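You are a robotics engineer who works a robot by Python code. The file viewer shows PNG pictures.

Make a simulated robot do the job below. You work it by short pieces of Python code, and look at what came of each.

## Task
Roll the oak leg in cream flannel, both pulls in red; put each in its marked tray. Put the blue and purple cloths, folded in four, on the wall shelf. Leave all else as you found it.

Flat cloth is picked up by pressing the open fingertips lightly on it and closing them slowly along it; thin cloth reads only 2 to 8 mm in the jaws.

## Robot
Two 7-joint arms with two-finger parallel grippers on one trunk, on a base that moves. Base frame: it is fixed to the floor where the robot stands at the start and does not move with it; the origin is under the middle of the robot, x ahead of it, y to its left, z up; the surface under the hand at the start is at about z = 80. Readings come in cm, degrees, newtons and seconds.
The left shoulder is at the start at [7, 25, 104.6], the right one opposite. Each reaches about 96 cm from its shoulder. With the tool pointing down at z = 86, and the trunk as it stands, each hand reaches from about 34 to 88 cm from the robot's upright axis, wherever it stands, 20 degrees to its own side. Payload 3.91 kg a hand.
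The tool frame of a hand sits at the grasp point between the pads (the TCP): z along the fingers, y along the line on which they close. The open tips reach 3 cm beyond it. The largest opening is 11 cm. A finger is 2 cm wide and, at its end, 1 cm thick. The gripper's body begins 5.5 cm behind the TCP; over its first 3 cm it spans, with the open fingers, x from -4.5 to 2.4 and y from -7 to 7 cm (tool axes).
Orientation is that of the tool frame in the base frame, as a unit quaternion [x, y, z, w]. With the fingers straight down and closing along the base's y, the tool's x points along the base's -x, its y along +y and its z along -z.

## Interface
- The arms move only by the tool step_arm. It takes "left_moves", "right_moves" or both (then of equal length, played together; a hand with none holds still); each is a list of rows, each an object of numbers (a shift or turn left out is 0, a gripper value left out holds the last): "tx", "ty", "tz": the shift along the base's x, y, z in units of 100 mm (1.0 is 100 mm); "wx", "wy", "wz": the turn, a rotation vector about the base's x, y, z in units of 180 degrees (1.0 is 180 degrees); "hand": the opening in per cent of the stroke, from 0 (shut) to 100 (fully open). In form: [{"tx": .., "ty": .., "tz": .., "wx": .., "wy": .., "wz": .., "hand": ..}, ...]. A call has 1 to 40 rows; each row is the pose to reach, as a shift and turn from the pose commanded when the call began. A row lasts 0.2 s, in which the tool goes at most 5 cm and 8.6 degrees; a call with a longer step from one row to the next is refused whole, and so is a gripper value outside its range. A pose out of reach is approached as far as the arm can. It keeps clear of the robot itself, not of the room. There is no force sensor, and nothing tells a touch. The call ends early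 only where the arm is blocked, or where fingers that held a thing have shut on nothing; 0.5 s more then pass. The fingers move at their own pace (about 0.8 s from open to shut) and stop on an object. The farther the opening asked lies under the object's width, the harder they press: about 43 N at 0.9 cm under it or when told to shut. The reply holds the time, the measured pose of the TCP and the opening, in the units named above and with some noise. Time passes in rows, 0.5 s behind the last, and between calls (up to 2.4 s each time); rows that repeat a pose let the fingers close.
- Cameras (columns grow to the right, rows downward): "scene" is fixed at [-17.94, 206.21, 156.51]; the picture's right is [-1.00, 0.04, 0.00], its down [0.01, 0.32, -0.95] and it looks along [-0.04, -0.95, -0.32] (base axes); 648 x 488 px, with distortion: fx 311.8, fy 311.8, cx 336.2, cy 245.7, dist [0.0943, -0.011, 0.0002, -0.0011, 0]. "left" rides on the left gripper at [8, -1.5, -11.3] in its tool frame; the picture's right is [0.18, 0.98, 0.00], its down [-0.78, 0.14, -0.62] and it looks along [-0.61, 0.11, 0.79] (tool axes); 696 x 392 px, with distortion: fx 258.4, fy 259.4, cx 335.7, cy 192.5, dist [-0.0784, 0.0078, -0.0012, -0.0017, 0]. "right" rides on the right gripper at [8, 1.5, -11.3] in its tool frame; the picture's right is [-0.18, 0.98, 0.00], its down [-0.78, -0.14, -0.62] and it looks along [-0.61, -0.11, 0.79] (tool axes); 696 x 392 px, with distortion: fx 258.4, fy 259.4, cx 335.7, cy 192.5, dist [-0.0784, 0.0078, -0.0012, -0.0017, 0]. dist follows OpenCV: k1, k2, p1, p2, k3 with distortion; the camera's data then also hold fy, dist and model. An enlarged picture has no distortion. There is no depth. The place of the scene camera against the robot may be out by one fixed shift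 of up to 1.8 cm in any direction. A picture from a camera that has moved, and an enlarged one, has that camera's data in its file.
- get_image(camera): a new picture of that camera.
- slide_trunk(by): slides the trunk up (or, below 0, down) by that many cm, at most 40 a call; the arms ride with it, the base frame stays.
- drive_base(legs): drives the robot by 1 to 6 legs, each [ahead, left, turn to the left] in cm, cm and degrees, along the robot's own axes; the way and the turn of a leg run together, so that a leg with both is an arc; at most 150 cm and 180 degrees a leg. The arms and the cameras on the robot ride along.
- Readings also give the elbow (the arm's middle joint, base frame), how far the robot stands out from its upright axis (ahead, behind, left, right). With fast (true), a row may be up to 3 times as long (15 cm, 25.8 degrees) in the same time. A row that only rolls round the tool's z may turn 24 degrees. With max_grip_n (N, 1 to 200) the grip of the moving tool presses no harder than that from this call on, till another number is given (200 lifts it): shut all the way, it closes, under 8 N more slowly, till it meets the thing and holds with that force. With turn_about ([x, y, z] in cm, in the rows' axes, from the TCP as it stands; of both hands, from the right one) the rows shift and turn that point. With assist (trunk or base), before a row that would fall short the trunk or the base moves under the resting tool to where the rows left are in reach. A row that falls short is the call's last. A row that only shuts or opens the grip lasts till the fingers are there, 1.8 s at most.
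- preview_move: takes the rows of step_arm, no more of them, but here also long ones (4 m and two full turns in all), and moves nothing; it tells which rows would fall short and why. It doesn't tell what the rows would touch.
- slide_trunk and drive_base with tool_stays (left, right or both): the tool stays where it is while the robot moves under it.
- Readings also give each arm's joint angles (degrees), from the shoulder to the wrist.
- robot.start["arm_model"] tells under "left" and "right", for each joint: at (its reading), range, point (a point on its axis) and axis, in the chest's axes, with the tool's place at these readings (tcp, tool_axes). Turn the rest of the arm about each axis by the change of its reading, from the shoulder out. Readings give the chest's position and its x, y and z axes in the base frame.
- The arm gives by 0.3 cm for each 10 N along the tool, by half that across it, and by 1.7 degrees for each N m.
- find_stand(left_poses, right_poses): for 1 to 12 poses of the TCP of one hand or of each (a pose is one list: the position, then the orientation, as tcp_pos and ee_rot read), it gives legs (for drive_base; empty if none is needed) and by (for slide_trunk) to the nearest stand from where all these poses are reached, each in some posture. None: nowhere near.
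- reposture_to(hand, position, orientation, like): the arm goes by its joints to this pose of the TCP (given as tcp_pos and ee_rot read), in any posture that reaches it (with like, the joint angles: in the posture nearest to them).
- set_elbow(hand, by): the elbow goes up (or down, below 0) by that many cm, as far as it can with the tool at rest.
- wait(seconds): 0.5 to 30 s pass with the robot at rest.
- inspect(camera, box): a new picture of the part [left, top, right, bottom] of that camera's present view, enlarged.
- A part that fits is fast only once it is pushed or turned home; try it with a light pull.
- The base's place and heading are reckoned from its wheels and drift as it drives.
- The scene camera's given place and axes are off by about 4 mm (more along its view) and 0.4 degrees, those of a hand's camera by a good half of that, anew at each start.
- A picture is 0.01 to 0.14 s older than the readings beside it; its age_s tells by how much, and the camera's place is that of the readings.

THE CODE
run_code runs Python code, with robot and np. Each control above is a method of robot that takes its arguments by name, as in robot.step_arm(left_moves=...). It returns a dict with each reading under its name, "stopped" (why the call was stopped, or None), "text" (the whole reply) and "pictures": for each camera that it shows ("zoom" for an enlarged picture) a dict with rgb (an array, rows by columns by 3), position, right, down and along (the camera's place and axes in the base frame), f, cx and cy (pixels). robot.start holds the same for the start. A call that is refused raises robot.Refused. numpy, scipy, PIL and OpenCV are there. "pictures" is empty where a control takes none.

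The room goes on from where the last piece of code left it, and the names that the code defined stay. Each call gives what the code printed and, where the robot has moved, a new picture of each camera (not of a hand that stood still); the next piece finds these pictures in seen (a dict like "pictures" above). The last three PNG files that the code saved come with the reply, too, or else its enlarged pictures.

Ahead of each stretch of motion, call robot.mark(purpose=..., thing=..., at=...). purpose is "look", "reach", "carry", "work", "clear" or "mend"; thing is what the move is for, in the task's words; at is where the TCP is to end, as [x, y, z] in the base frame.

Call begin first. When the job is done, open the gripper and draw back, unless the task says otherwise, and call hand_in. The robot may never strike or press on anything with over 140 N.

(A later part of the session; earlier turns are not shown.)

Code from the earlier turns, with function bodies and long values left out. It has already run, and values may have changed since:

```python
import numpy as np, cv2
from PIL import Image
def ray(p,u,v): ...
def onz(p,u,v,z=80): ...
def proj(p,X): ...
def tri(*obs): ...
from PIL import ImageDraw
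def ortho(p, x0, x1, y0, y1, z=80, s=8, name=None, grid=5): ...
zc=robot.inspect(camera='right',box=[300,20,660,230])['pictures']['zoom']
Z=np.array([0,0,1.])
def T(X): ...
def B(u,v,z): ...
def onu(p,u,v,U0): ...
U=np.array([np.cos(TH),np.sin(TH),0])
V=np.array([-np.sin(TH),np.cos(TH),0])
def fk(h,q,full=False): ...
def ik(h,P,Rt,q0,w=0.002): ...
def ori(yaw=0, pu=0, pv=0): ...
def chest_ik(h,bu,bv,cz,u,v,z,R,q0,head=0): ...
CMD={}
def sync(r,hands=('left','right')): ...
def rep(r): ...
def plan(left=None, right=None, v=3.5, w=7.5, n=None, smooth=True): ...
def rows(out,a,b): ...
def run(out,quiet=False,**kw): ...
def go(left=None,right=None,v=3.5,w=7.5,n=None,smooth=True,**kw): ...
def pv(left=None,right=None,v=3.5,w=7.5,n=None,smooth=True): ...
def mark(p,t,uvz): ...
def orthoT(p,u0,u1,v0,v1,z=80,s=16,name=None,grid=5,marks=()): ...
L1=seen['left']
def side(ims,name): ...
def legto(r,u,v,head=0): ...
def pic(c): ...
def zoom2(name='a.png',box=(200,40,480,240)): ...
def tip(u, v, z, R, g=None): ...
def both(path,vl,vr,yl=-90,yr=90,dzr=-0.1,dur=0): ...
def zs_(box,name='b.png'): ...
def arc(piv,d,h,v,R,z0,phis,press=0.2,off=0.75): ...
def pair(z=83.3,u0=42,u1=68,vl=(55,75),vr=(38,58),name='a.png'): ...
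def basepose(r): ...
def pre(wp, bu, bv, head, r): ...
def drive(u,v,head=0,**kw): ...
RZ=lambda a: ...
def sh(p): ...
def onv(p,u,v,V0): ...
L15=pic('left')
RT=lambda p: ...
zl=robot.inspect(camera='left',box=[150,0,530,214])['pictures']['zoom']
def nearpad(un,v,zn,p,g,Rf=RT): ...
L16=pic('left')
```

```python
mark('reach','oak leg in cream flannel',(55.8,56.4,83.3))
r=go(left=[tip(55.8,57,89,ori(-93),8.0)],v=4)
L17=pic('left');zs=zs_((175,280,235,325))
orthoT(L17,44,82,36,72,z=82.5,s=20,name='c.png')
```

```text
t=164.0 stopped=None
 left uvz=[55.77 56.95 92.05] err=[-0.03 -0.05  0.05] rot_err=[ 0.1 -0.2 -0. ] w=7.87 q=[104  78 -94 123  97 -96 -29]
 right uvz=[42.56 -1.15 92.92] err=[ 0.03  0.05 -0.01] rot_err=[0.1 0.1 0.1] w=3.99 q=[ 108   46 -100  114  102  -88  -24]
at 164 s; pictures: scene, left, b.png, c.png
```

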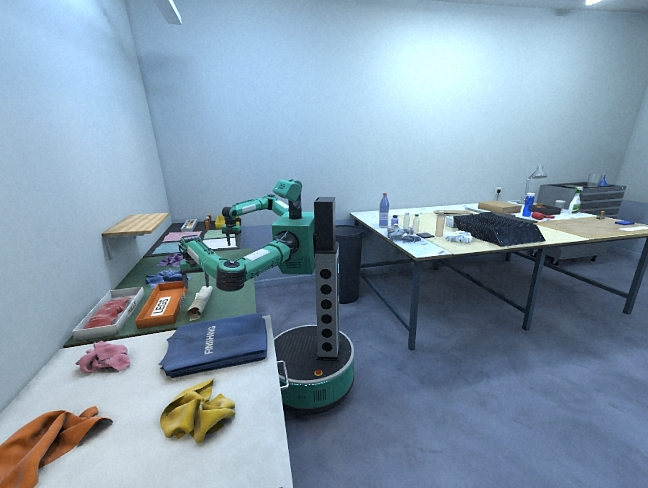

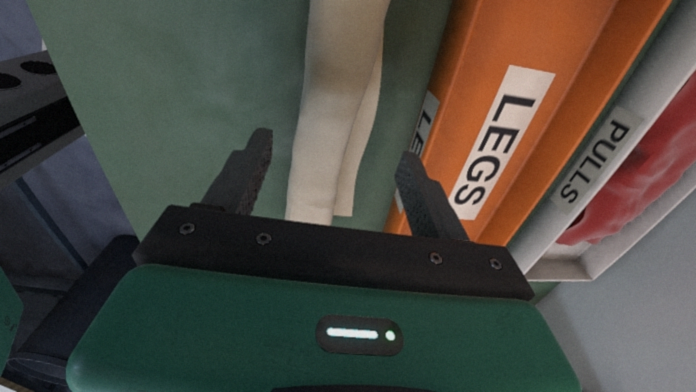

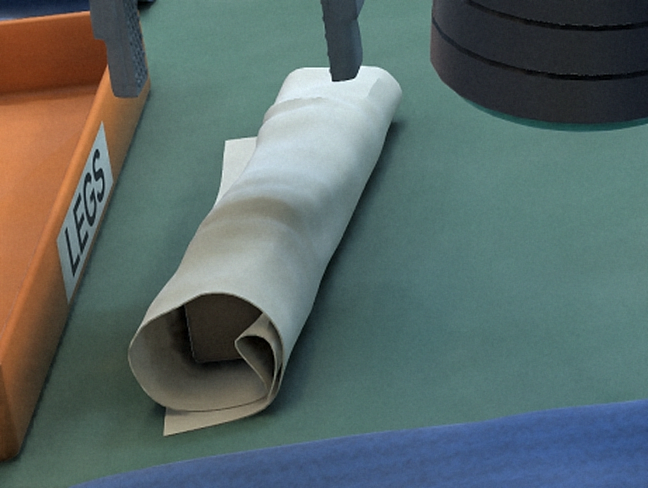

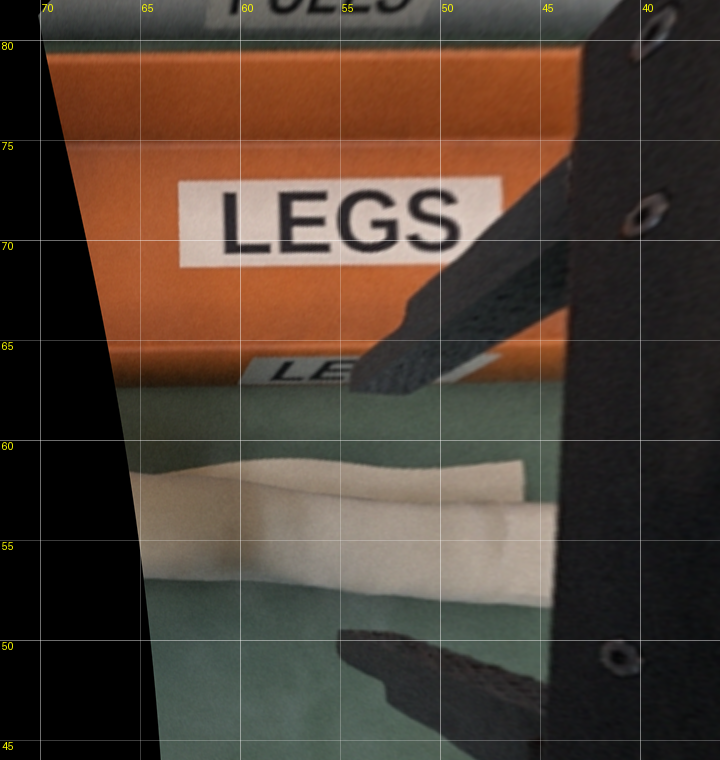

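```python
RG=ori(-93.3)
r=go(left=[tip(55.9,57,82.5,RG,8.6),tip(55.9,57,79.8,RG,8.6)],v=[2.2,1.0])
r=go(left=[tip(55.05,57,79.82,RG,3.0),tip(55.05,57,79.95,RG,0)],n=[9,2],smooth=False,max_grip_n=20)
zs=zs_((175,280,235,325))
```

```text
t=165.5 stopped=None
 left uvz=[55.86 57.01 82.87] err=[-0.04  0.01  0.07] rot_err=[ 0.1  0.1 -0.1] w=8.66 q=[  98   79 -103  123   88  -85  -30]
 right uvz=[42.52 -1.14 92.96] err=[-0.01  0.06  0.03] rot_err=[0. 0. 0.] w=3.99 q=[ 108   46 -100  114  102  -88  -23]
t=170.6 stopped=None
 left uvz=[55.01 56.99 83.03] err=[-0.04 -0.01  0.08] rot_err=[ 0.   0.2 -0.2] w=3.95 q=[  98   80 -102  124   88  -85  -29]
 right uvz=[42.52 -1.15 92.95] err=[-0.01  0.05  0.02] rot_err=[0. 0. 0.] w=3.99 q=[ 108   46 -100  114  102  -88  -23]
at 171 s; pictures: scene, left, b.png
```

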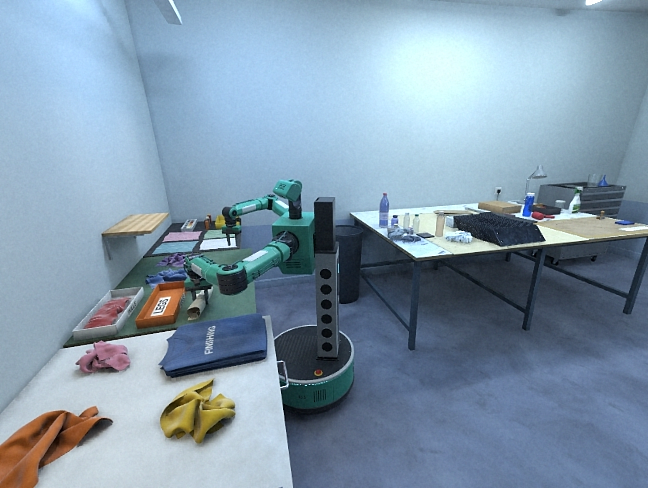

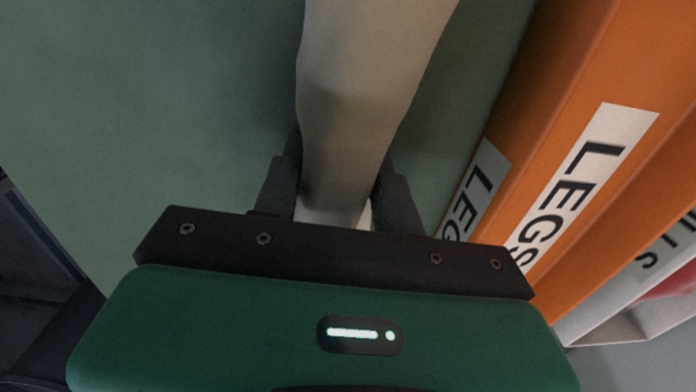

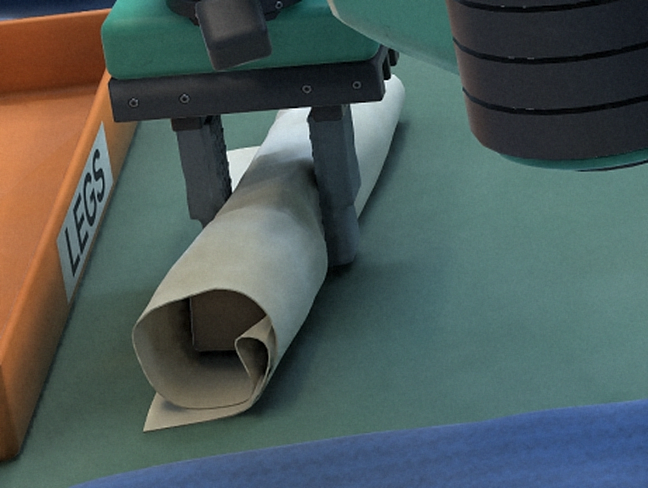

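```python
mark('carry','oak leg in cream flannel',(69.6,54.8,83.4))
r=go(left=[tip(55.3,56.8,83.5,RG),tip(60,56,88.5,RG),tip(68,55,89,ori(-90.5)),tip(73.3,54.8,86.5,ori(-89.3))],v=[1.5,2.2,2.5,2.2])
zs=zs_((135,268,215,328))
```

```text
t=173.9 stopped=None
 left uvz=[73.24 54.8  89.5 ] err=[-0.06 -0.    0.  ] rot_err=[ 0.1  0.1 -0.1] w=3.88 q=[100  61 -98  89  95 -91 -42]
 right uvz=[42.48 -1.11 92.98] err=[-0.05  0.09  0.05] rot_err=[0. 0. 0.] w=3.99 q=[ 108   47 -100  114  102  -88  -23]
at 174 s; pictures: scene, left, b.png
```

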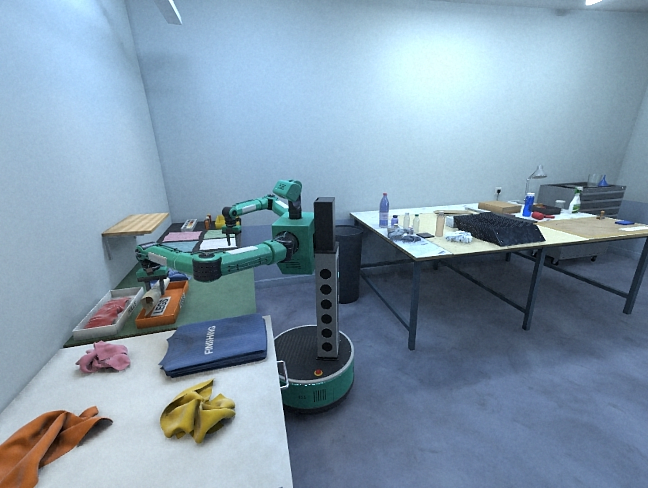

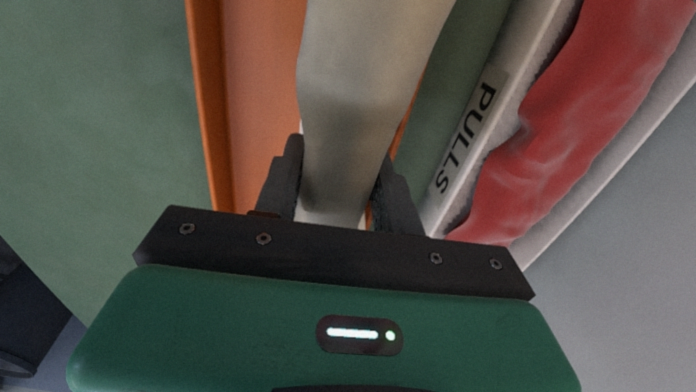

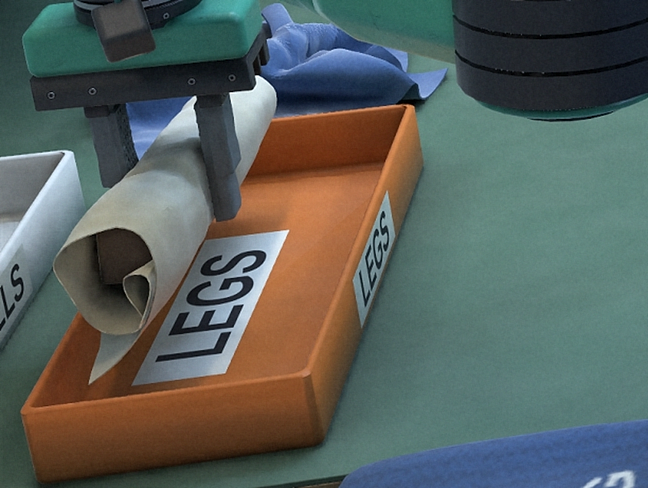

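```python
RG=ori(-89.3)
r=go(left=[tip(72.6,54.9,83.8,RG),tip(69.9,54.9,80.5,RG)],v=[1.2,1.0])
zs=zs_((135,268,215,328))
```

```text
t=176.0 stopped=None
 left uvz=[69.79 54.87 83.57] err=[-0.11 -0.03  0.07] rot_err=[ 0.1 -0.1 -0.1] w=3.88 q=[  98   64 -102   97   92  -84  -38]
 right uvz=[42.51 -1.17 92.9 ] err=[-0.02  0.04 -0.03] rot_err=[0. 0. 0.] w=3.99 q=[ 108   47 -100  114  102  -88  -23]
at 176 s; pictures: scene, left, b.png
```

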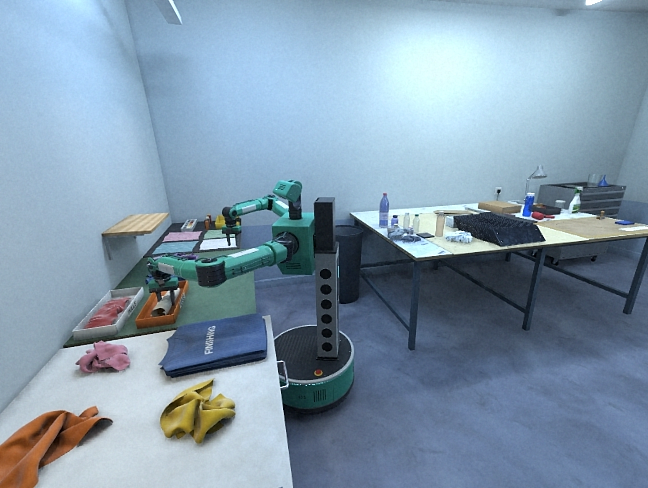

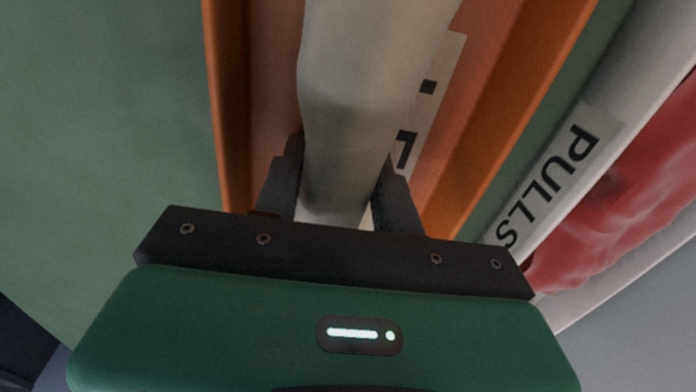

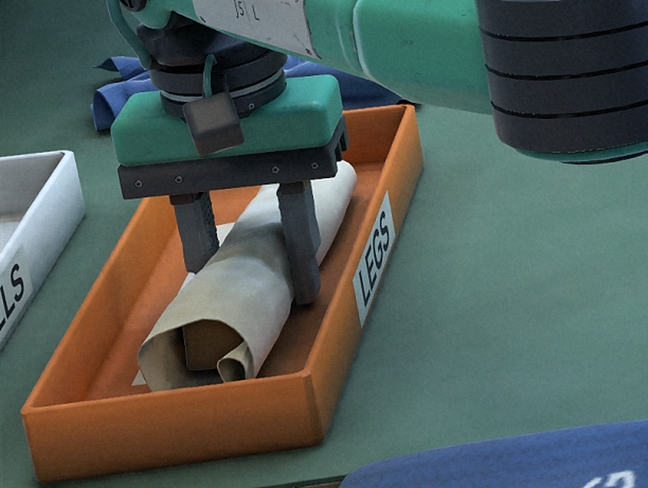

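```python
mark('clear','oak leg in cream flannel',(69.9,54.9,90))
r=go(left=[tip(70.0,54.9,80.55,RG,6.8),tip(70.0,54.9,87,RG,6.8)],n=[3,4],smooth=False,quiet=True)
mark('reach','blue cloth',(67,24,96))
r=go(left=[tip(68.5,45,91,ori(-90),6),tip(67,24,93,ori(-90),10)],v=4)
L18=pic('left');zs=zs_((70,265,200,362))
zb1=robot.inspect(camera='left',box=[250,0,610,203])['pictures']['zoom']
orthoT(L18,58,96,0,36,z=80.3,s=24,name='c.png')
```

```text
t=180.4 stopped=None
 left uvz=[66.93 23.96 96.06] err=[-0.07 -0.04  0.06] rot_err=[ 0.   0.2 -0.1] w=10.03 q=[103  27 -94  81 101 -93 -16]
 right uvz=[42.48 -1.17 92.98] err=[-0.05  0.04  0.05] rot_err=[0. 0. 0.] w=3.99 q=[ 108   47 -100  114  102  -88  -23]
at 180 s; pictures: scene, left, b.png, c.png
```

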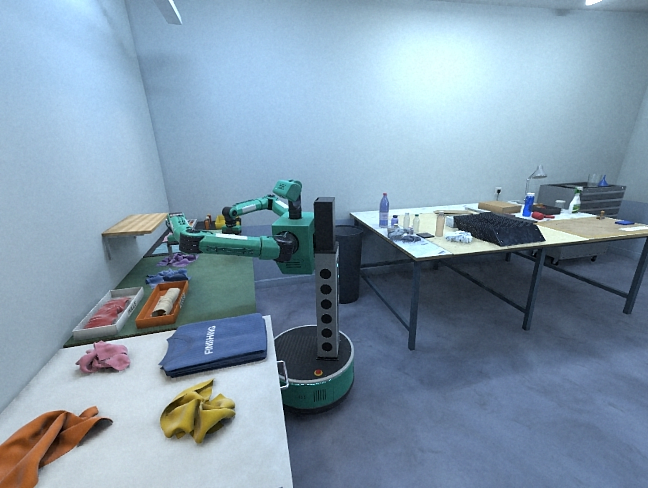

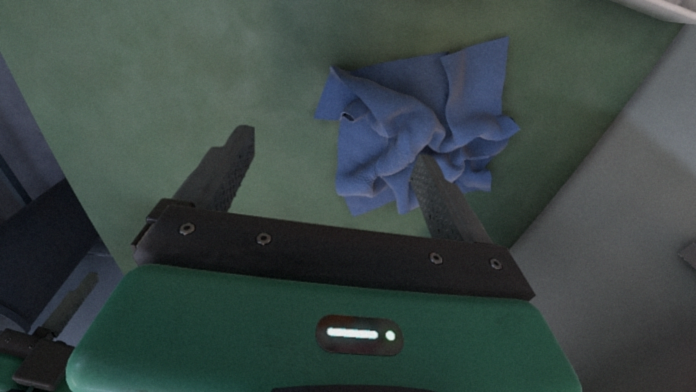

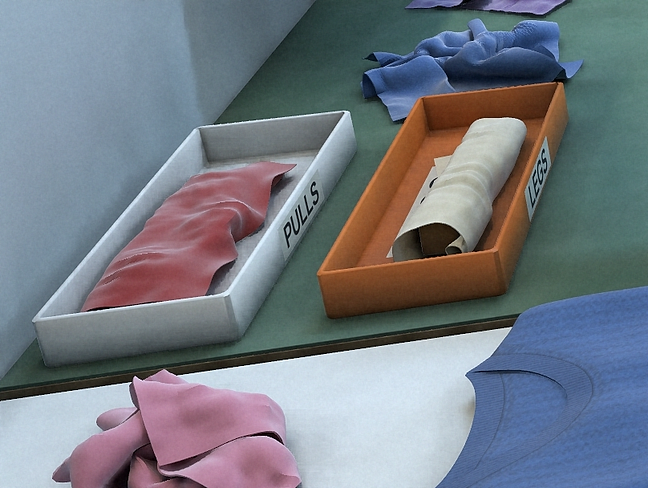

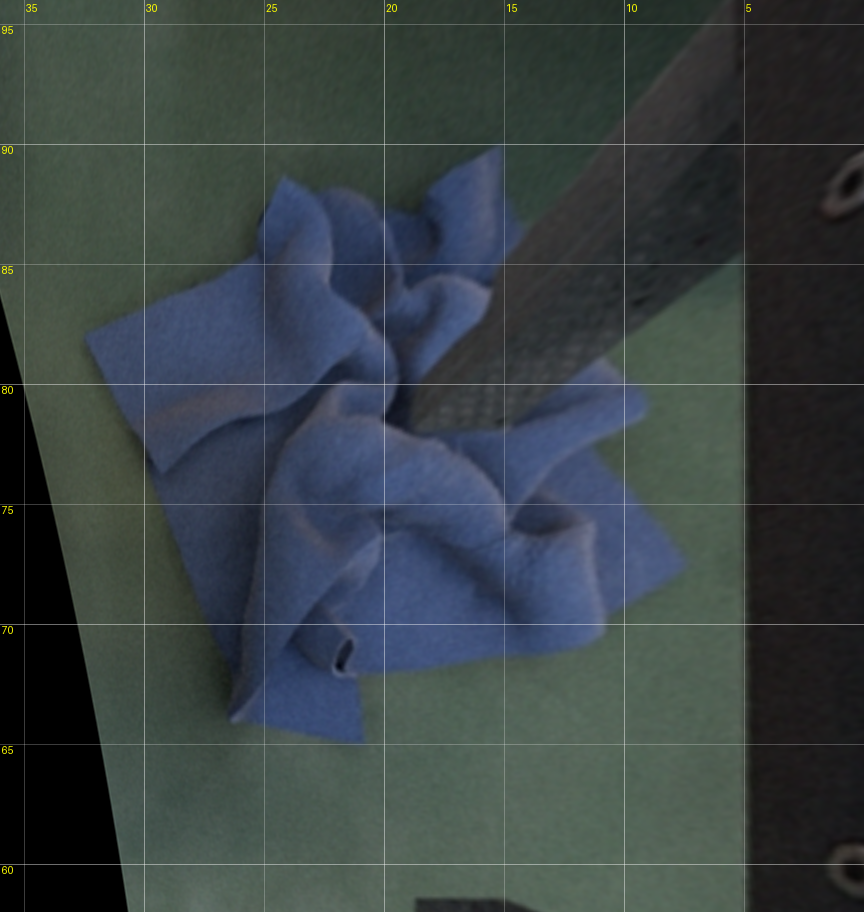

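```python
def enh(rgb,g=0.7,k=1.0):
    a=rgb.astype(float);lo,hi=np.percentile(a,0.5),np.percentile(a,99.7);return Image.fromarray((np.clip((a-lo)/(hi-lo),0,1)**g*255).astype(np.uint8))
z1_=robot.inspect(camera='left',box=[290,50,470,230])['pictures']['zoom']
z2_=zs_((140,262,200,292),'b.png')
side([enh(z1_['rgb']).resize((z1_['rgb'].shape[1]*2,z1_['rgb'].shape[0]*2),Image.BICUBIC),enh(zc['rgb'][20:340,290:640]).resize((860,786),Image.BICUBIC)],'a.png')
enh(z2_['rgb']).resize((1296,648),Image.BICUBIC).save('b.png')
```

```text
at 180 s; pictures: b.png
```

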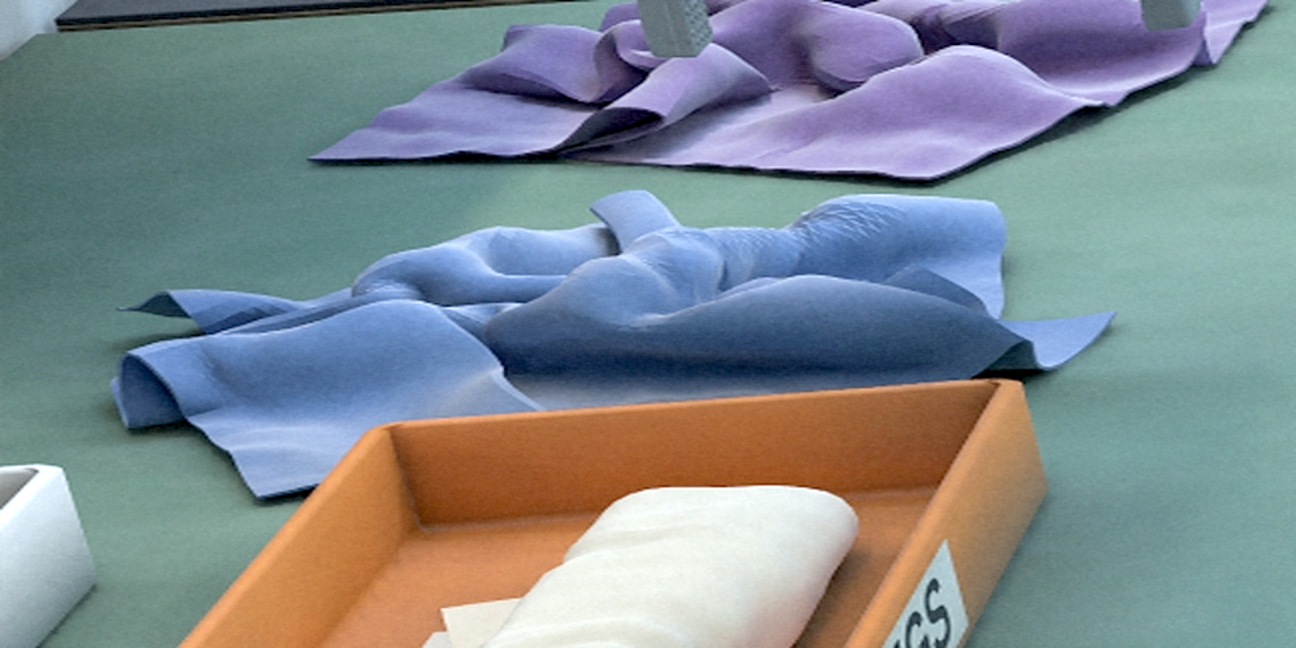

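```python
side([enh(z1_['rgb']).resize((z1_['rgb'].shape[1]*2,z1_['rgb'].shape[0]*2),Image.BICUBIC),enh(zc['rgb'][20:340,290:640]).resize((860,786),Image.BICUBIC)],'d.png')
print(z1_['rgb'].shape)
```

```text
(390, 696, 3)
at 180 s; pictures: none, as the robot has not moved
```

View /workdir/runs/start0/d.png

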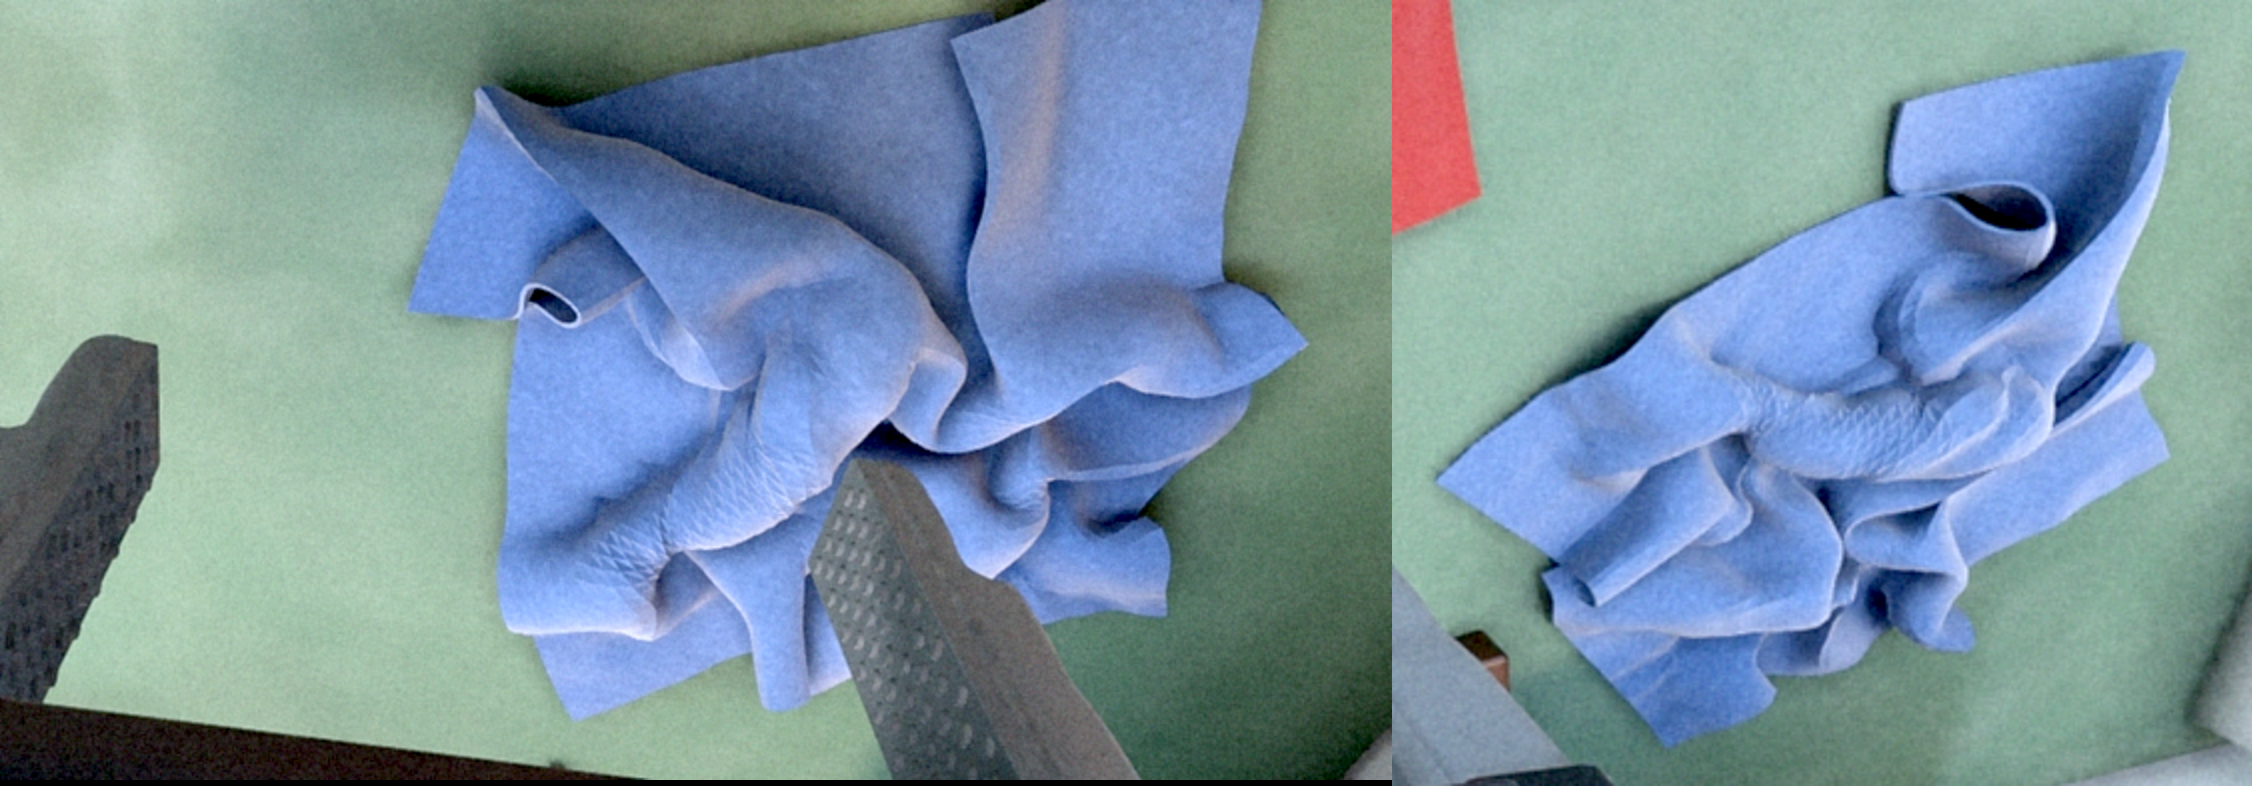

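```python
print('C2',*[(T(X),e) for X,e in [tri((z1_,204.5,155.5),(L1,463,124)),tri((z1_,204.5,155.5),(sh(z2_),557.5,156))]])
mark('reach','blue cloth',(66.6,22.1,83))
r=drive(-2.5,15,0,tool_stays='left')
Lp=[tip(66.3,24,87,ori(-3),2.9)];Rp=[tip(72.5,7.5,87,ori(121),2.9)]
pv(left=Lp,right=Rp)
```

```text
C2 (array([65.11, 20.33, 79.68]), [0.16624103977723967, 0.16624103977725938]) (array([64.49, 22.8 , 85.67]), [0.7157273280912515, 0.7157273280912441])
t=184.9 stopped=None
 left uvz=[67.09 23.64 95.97] err=[0. 0. 0.] rot_err=[0. 0. 0.] w=10.03 q=[102  20 -94  71 100 -94 -39]
 right uvz=[49.11 -5.1  92.91] err=[0. 0. 0.] rot_err=[0. 0. 0.] w=3.99 q=[ 108   47 -100  114  102  -88  -23]
base [-2.97 14.17  0.  ] -0.09999999999999964
rows 12
every row is in reach
at 185 s; pictures: scene, right
```

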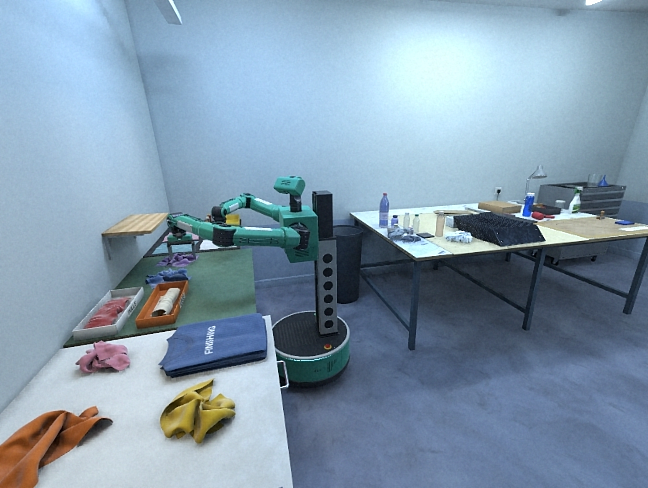

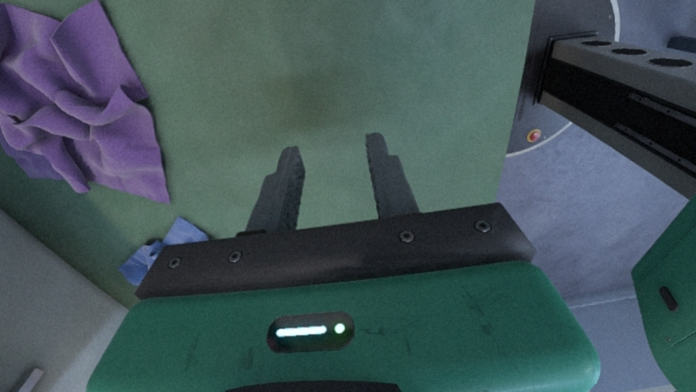

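```python
r=go(left=Lp,right=Rp)
L19=pic('left');R19=pic('right')
side([orthoT(L19,58,80,12,32,z=80.2,s=30,grid=2),orthoT(R19,62,84,-2,18,z=80.2,s=30,grid=2)],'a.png')
```

```text
t=189.1 stopped=None
 left uvz=[66.32 24.08 89.95] err=[ 0.02  0.08 -0.05] rot_err=[-0.1  0.1 -0.1] w=2.93 q=[100  21 -99  75 100 -87  50]
 right uvz=[72.48  7.45 90.15] err=[-0.02 -0.05  0.15] rot_err=[ 0.  -0.  -0.2] w=2.81 q=[ 98  11 -97  55  99 -89 -78]
at 189 s; pictures: scene, right, left, a.png
```

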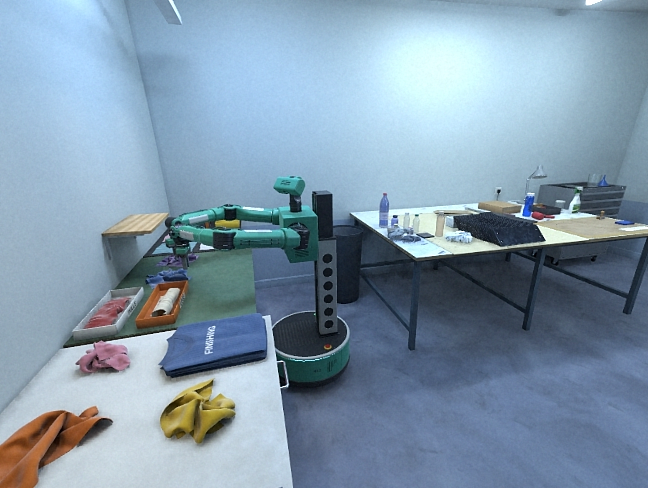

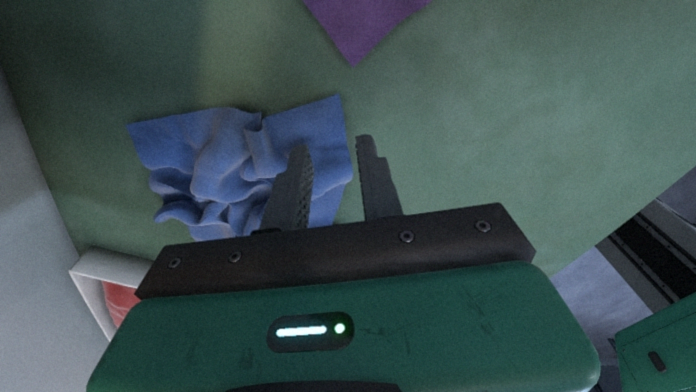

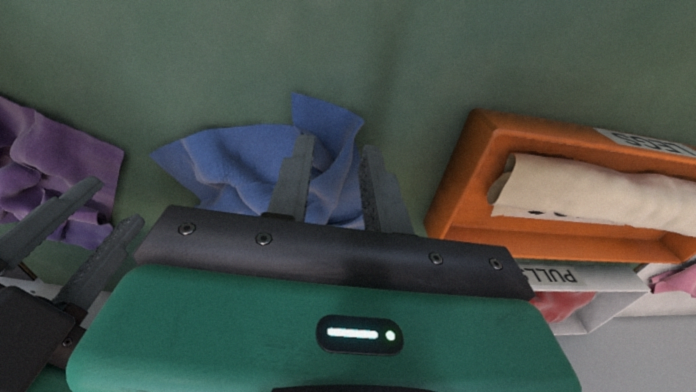

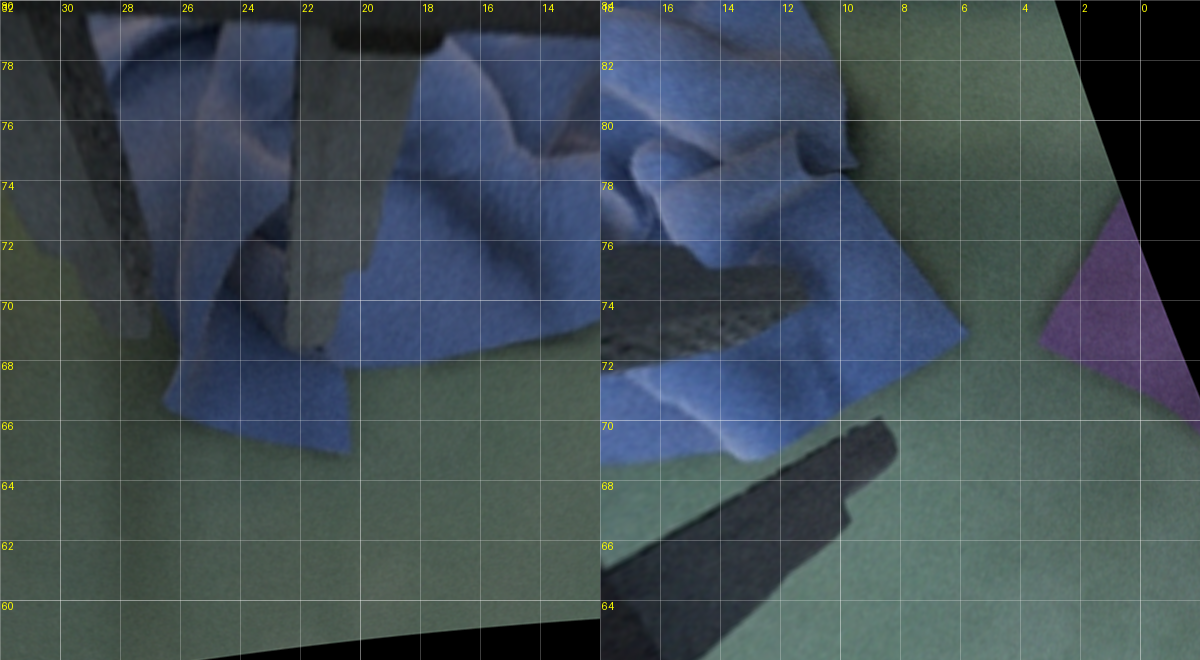

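```python
RLc=ori(4);RRc=ori(122)
r=go(left=[((66.2,21.6,85.5),RLc,2.9),((66.2,21.6,82.7),None,None)],right=[((73.2,7.65,85.5),RRc,2.9),((73.2,7.65,82.58),None,None)],v=[2.0,1.0])
zoom2(box=(230,60,450,190))
```

```text
t=190.8 stopped=None
 left uvz=[66.15 21.71 82.88] err=[-0.05  0.11  0.18] rot_err=[ 0.1 -0.   0. ] w=2.89 q=[  95   18 -102   74   98  -81   58]
 right uvz=[73.14  7.59 82.81] err=[-0.06 -0.06  0.23] rot_err=[-0.2 -0.3 -0.1] w=2.81 q=[  92   10 -100   53   97  -84  -80]
at 191 s; pictures: scene, right, left, a.png
```

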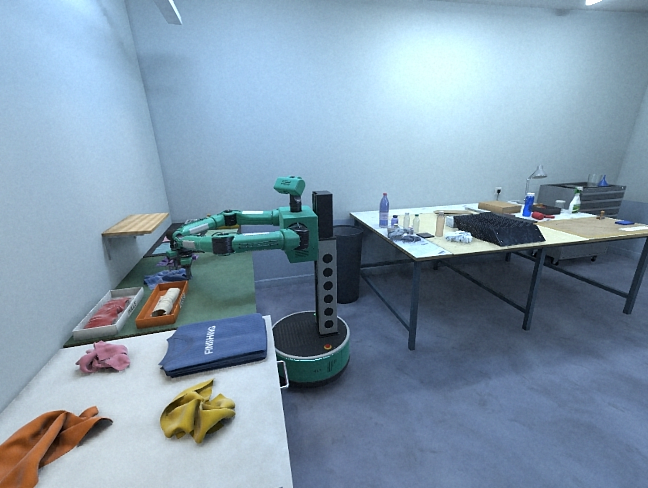

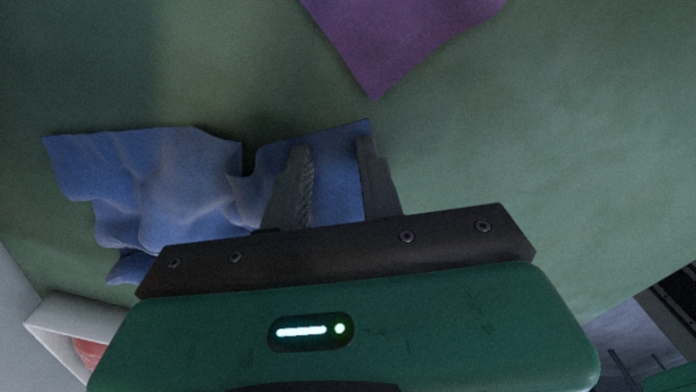

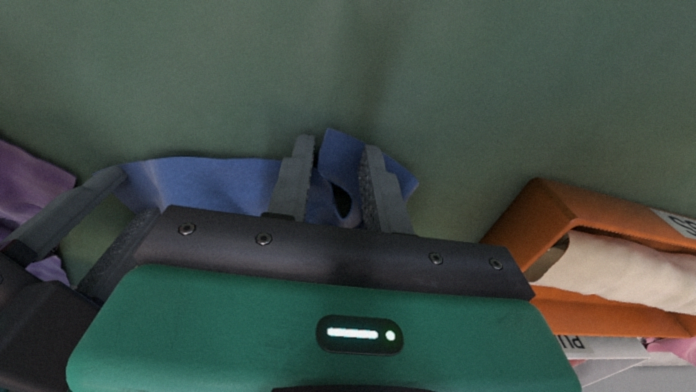

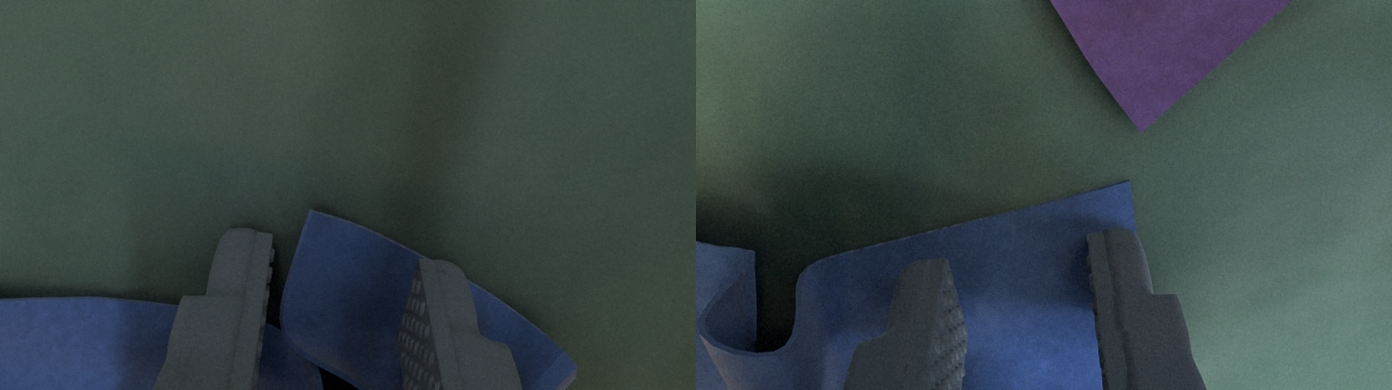

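```python
mark('work','blue cloth',(66.2,22.7,82.8))
r=go(left=[((66.15,22.7,82.74),None,0),(None,None,0)],right=[((73.75,8.0,82.66),None,0),(None,None,0)],n=[7,1],smooth=False,max_grip_n=20)
if min(r['left_grip_width'],r['right_grip_width'])>0.06:
    r=go(left=[tip(64.5,24,83,ori(-12)),tip(58,27,88,ori(-55))],right=[tip(71.5,8,83,ori(122)),tip(66,9,88,ori(122))],v=[1.5,2.5])
zoom2(box=(150,0,530,214));zs=zs_((135,235,255,325))
```

```text
t=192.5 stopped=None
 left uvz=[66.11 22.72 82.88] err=[-0.04  0.02  0.14] rot_err=[-0.1  0.   0. ] w=0.19 q=[  95   20 -102   75   98  -81   58]
 right uvz=[73.71  7.9  82.85] err=[-0.04 -0.1   0.19] rot_err=[ 0.1  0.1 -0. ] w=0.11 q=[ 92   9 -99  50  97 -84 -81]
t=194.8 stopped=None
 left uvz=[58.02 27.08 91.  ] err=[ 0.02  0.08 -0.  ] rot_err=[0.2 0.3 0.1] w=0.19 q=[101  32 -97  95  99 -88   8]
 right uvz=[65.93  8.97 91.12] err=[-0.07 -0.03  0.12] rot_err=[0.  0.  0.2] w=0.15 q=[100  17 -98  73 100 -88 -67]
at 195 s; pictures: scene, right, left, a.png, b.png
```

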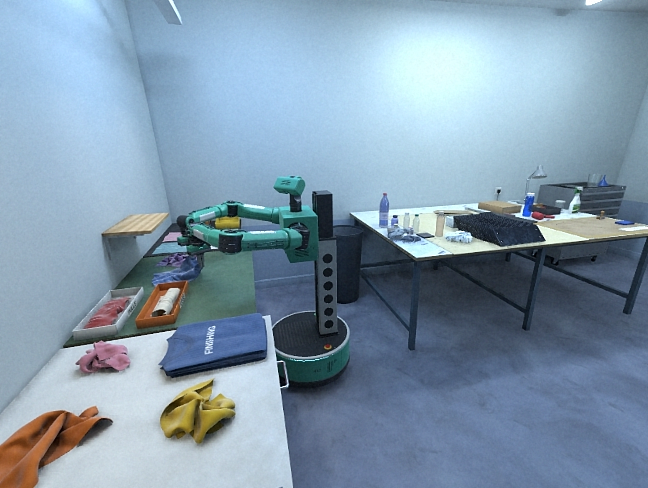

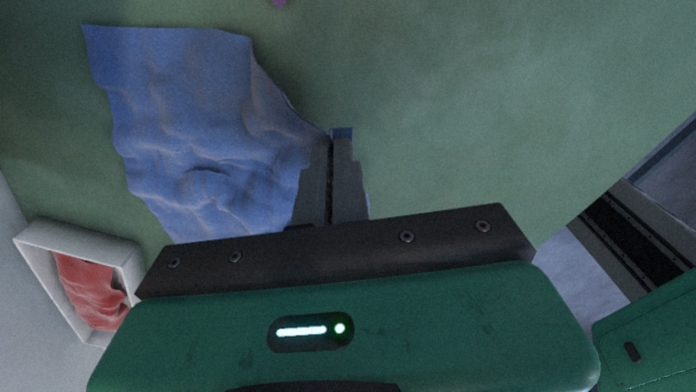

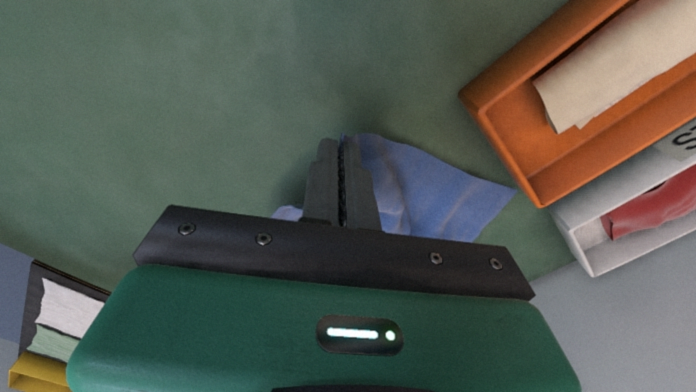

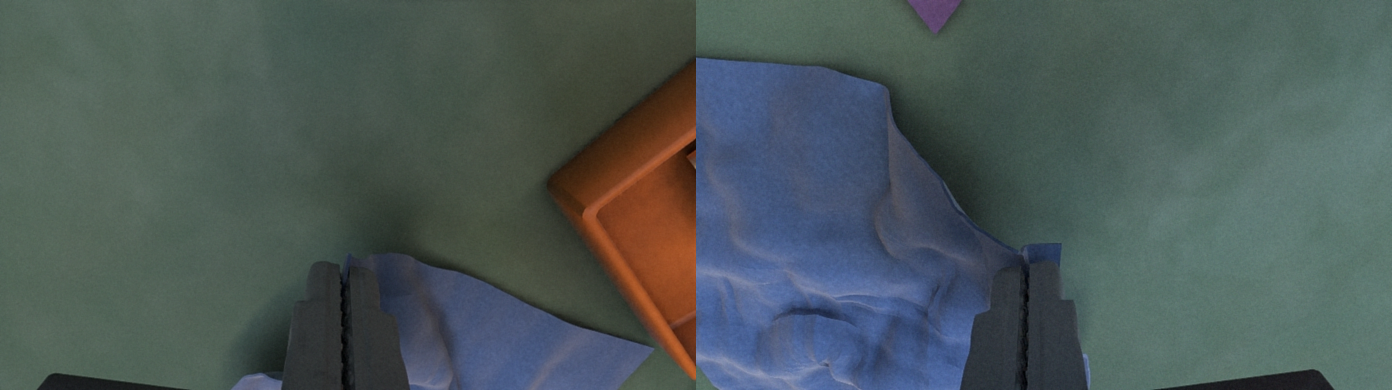

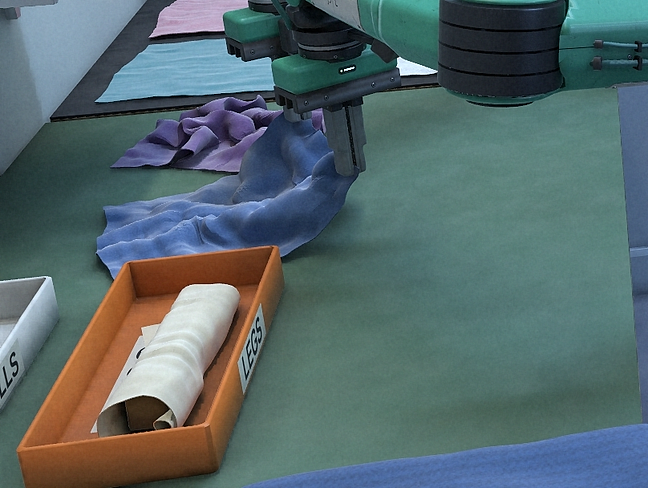

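```python
def pairwp(c,z,s,psi,tilt=0,g=None,dzr=-0.07):
    # hands side by side across the direction psi (from +u, CCW); tips leaned along that direction by tilt
    a=np.radians(psi);n=np.array([-np.sin(a),np.cos(a)]);c=np.array(c,float)
    l=c+n*s/2;q=c-n*s/2
    return tip(l[0],l[1],z,RZ(psi)*ori(-90,tilt),g),tip(q[0],q[1],z+dzr,RZ(psi)*ori(90,tilt),g)
def pairgo(seq,preview=False,**kw):
    W=[pairwp(*a) for a in seq];f=pv if preview else go
    return f(left=[w[0] for w in W],right=[w[1] for w in W],**kw)
mark('work','blue cloth',(40.6,20.8,115))
seq=[((56,16,),99,22,37),((48.7,12.7),112,23,45)]
pairgo(seq,True,v=2.8)
r=pairgo(seq,v=2.8)
zs=zs_((160,195,280,285))
```

```text
rows 12
every row is in reach
t=197.8 stopped=None
 left uvz=[ 40.58  20.9  115.05] err=[0.01 0.07 0.05] rot_err=[ 0.1  0.1 -0.3] w=0.19 q=[ 125   28  -84  105  126 -102   37]
 right uvz=[ 56.83   4.5  115.09] err=[-0.   -0.07  0.16] rot_err=[-0.1  0.1 -0.2] w=0.15 q=[ 121   24  -92   79  116 -106  -76]
at 198 s; pictures: scene, right, left, b.png
```

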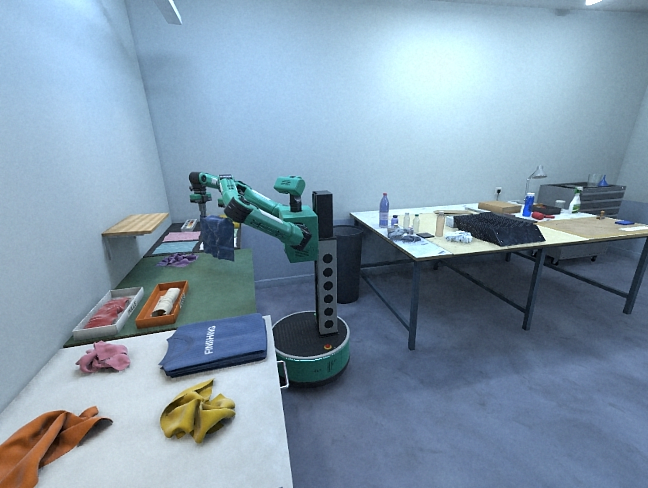

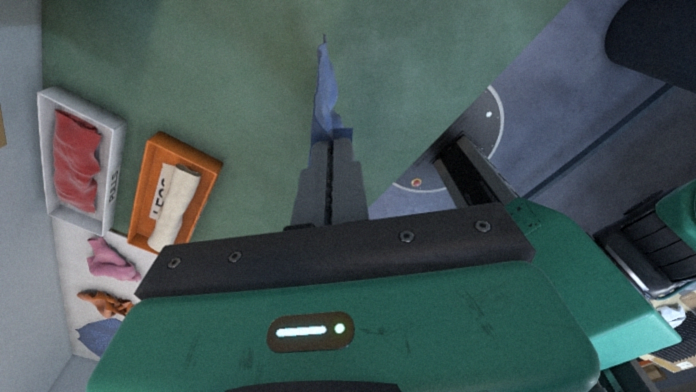

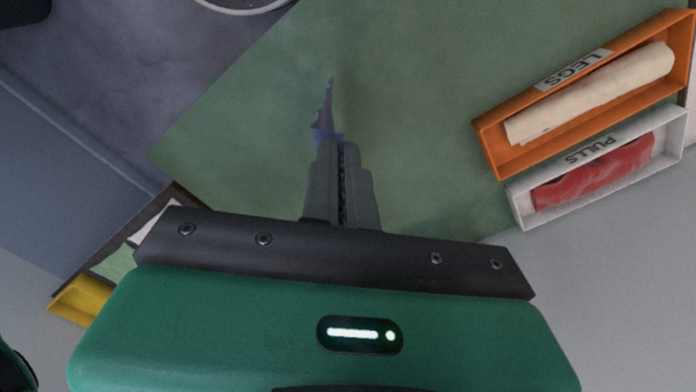

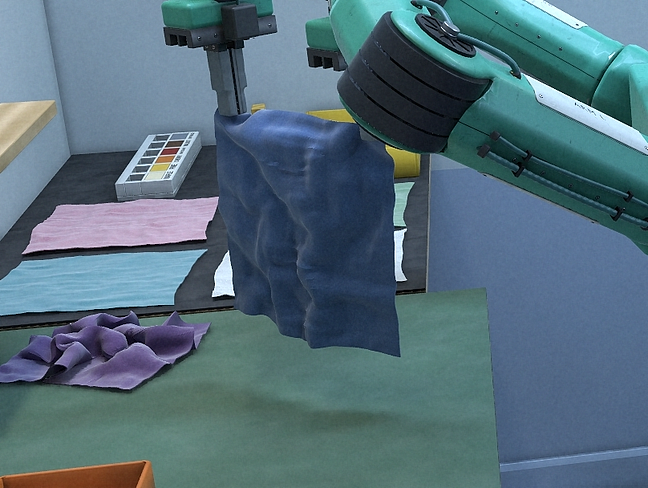

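```python
def planeview(p,c,psi,a0,a1,z0,z1,s=18,name=None):
    a=np.radians(psi);n=-np.sin(a)*U+np.cos(a)*V;C=B(c[0],c[1],0)
    H=int((z1-z0)*s);W=int((a1-a0)*s)
    zz=z1-(np.arange(H)+.5)/s;aa=a0+(np.arange(W)+.5)/s
    Zz,Aa=np.meshgrid(zz,aa,indexing='ij');P=C+Aa.reshape(-1,1)*n+Zz.reshape(-1,1)*Z
    uv=proj(p,P).reshape(H,W,2).astype(np.float32)
    I=enh(cv2.remap(np.ascontiguousarray(p['rgb']),uv[...,0],uv[...,1],cv2.INTER_CUBIC));d=ImageDraw.Draw(I,'RGBA')
    for x in range(int(np.ceil(z0/5)*5),int(z1)+1,5): d.line([(0,(z1-x)*s),(W,(z1-x)*s)],fill=(255,255,255,90));d.text((2,(z1-x)*s),str(x),fill=(255,255,0,255))
    for y in range(int(np.ceil(a0/5)*5),int(a1)+1,5): d.line([((y-a0)*s,0),((y-a0)*s,H)],fill=(255,255,255,90));d.text(((y-a0)*s+2,2),str(y),fill=(255,255,0,255))
    if name:I.save(name)
    return I
# tie the scene camera to the right fingertips
tr=CMD['right'][0]+3*CMD['right'][1].apply([0,0,1]);print(proj(sh(zs),tr))
planeview(sh(zs),(48.7,12.7),45,-20,20,78,118,name='a.png')
R20=seen['right'];L20=seen['left']
for nm,(X,e) in dict(br=tri((sh(zs),234,307),(R20,324,34)),bl=tri((sh(zs),400,356),(L20,332,76))).items(): print(nm,T(X),e)
```

```text
[[230.09 118.12]]
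br [60.03  1.61 88.54] [0.34169291645759997, 0.3416929164575808]
bl [40.86 19.91 87.38] [0.36744681374292076, 0.3674468137429108]
at 198 s; pictures: a.png
```

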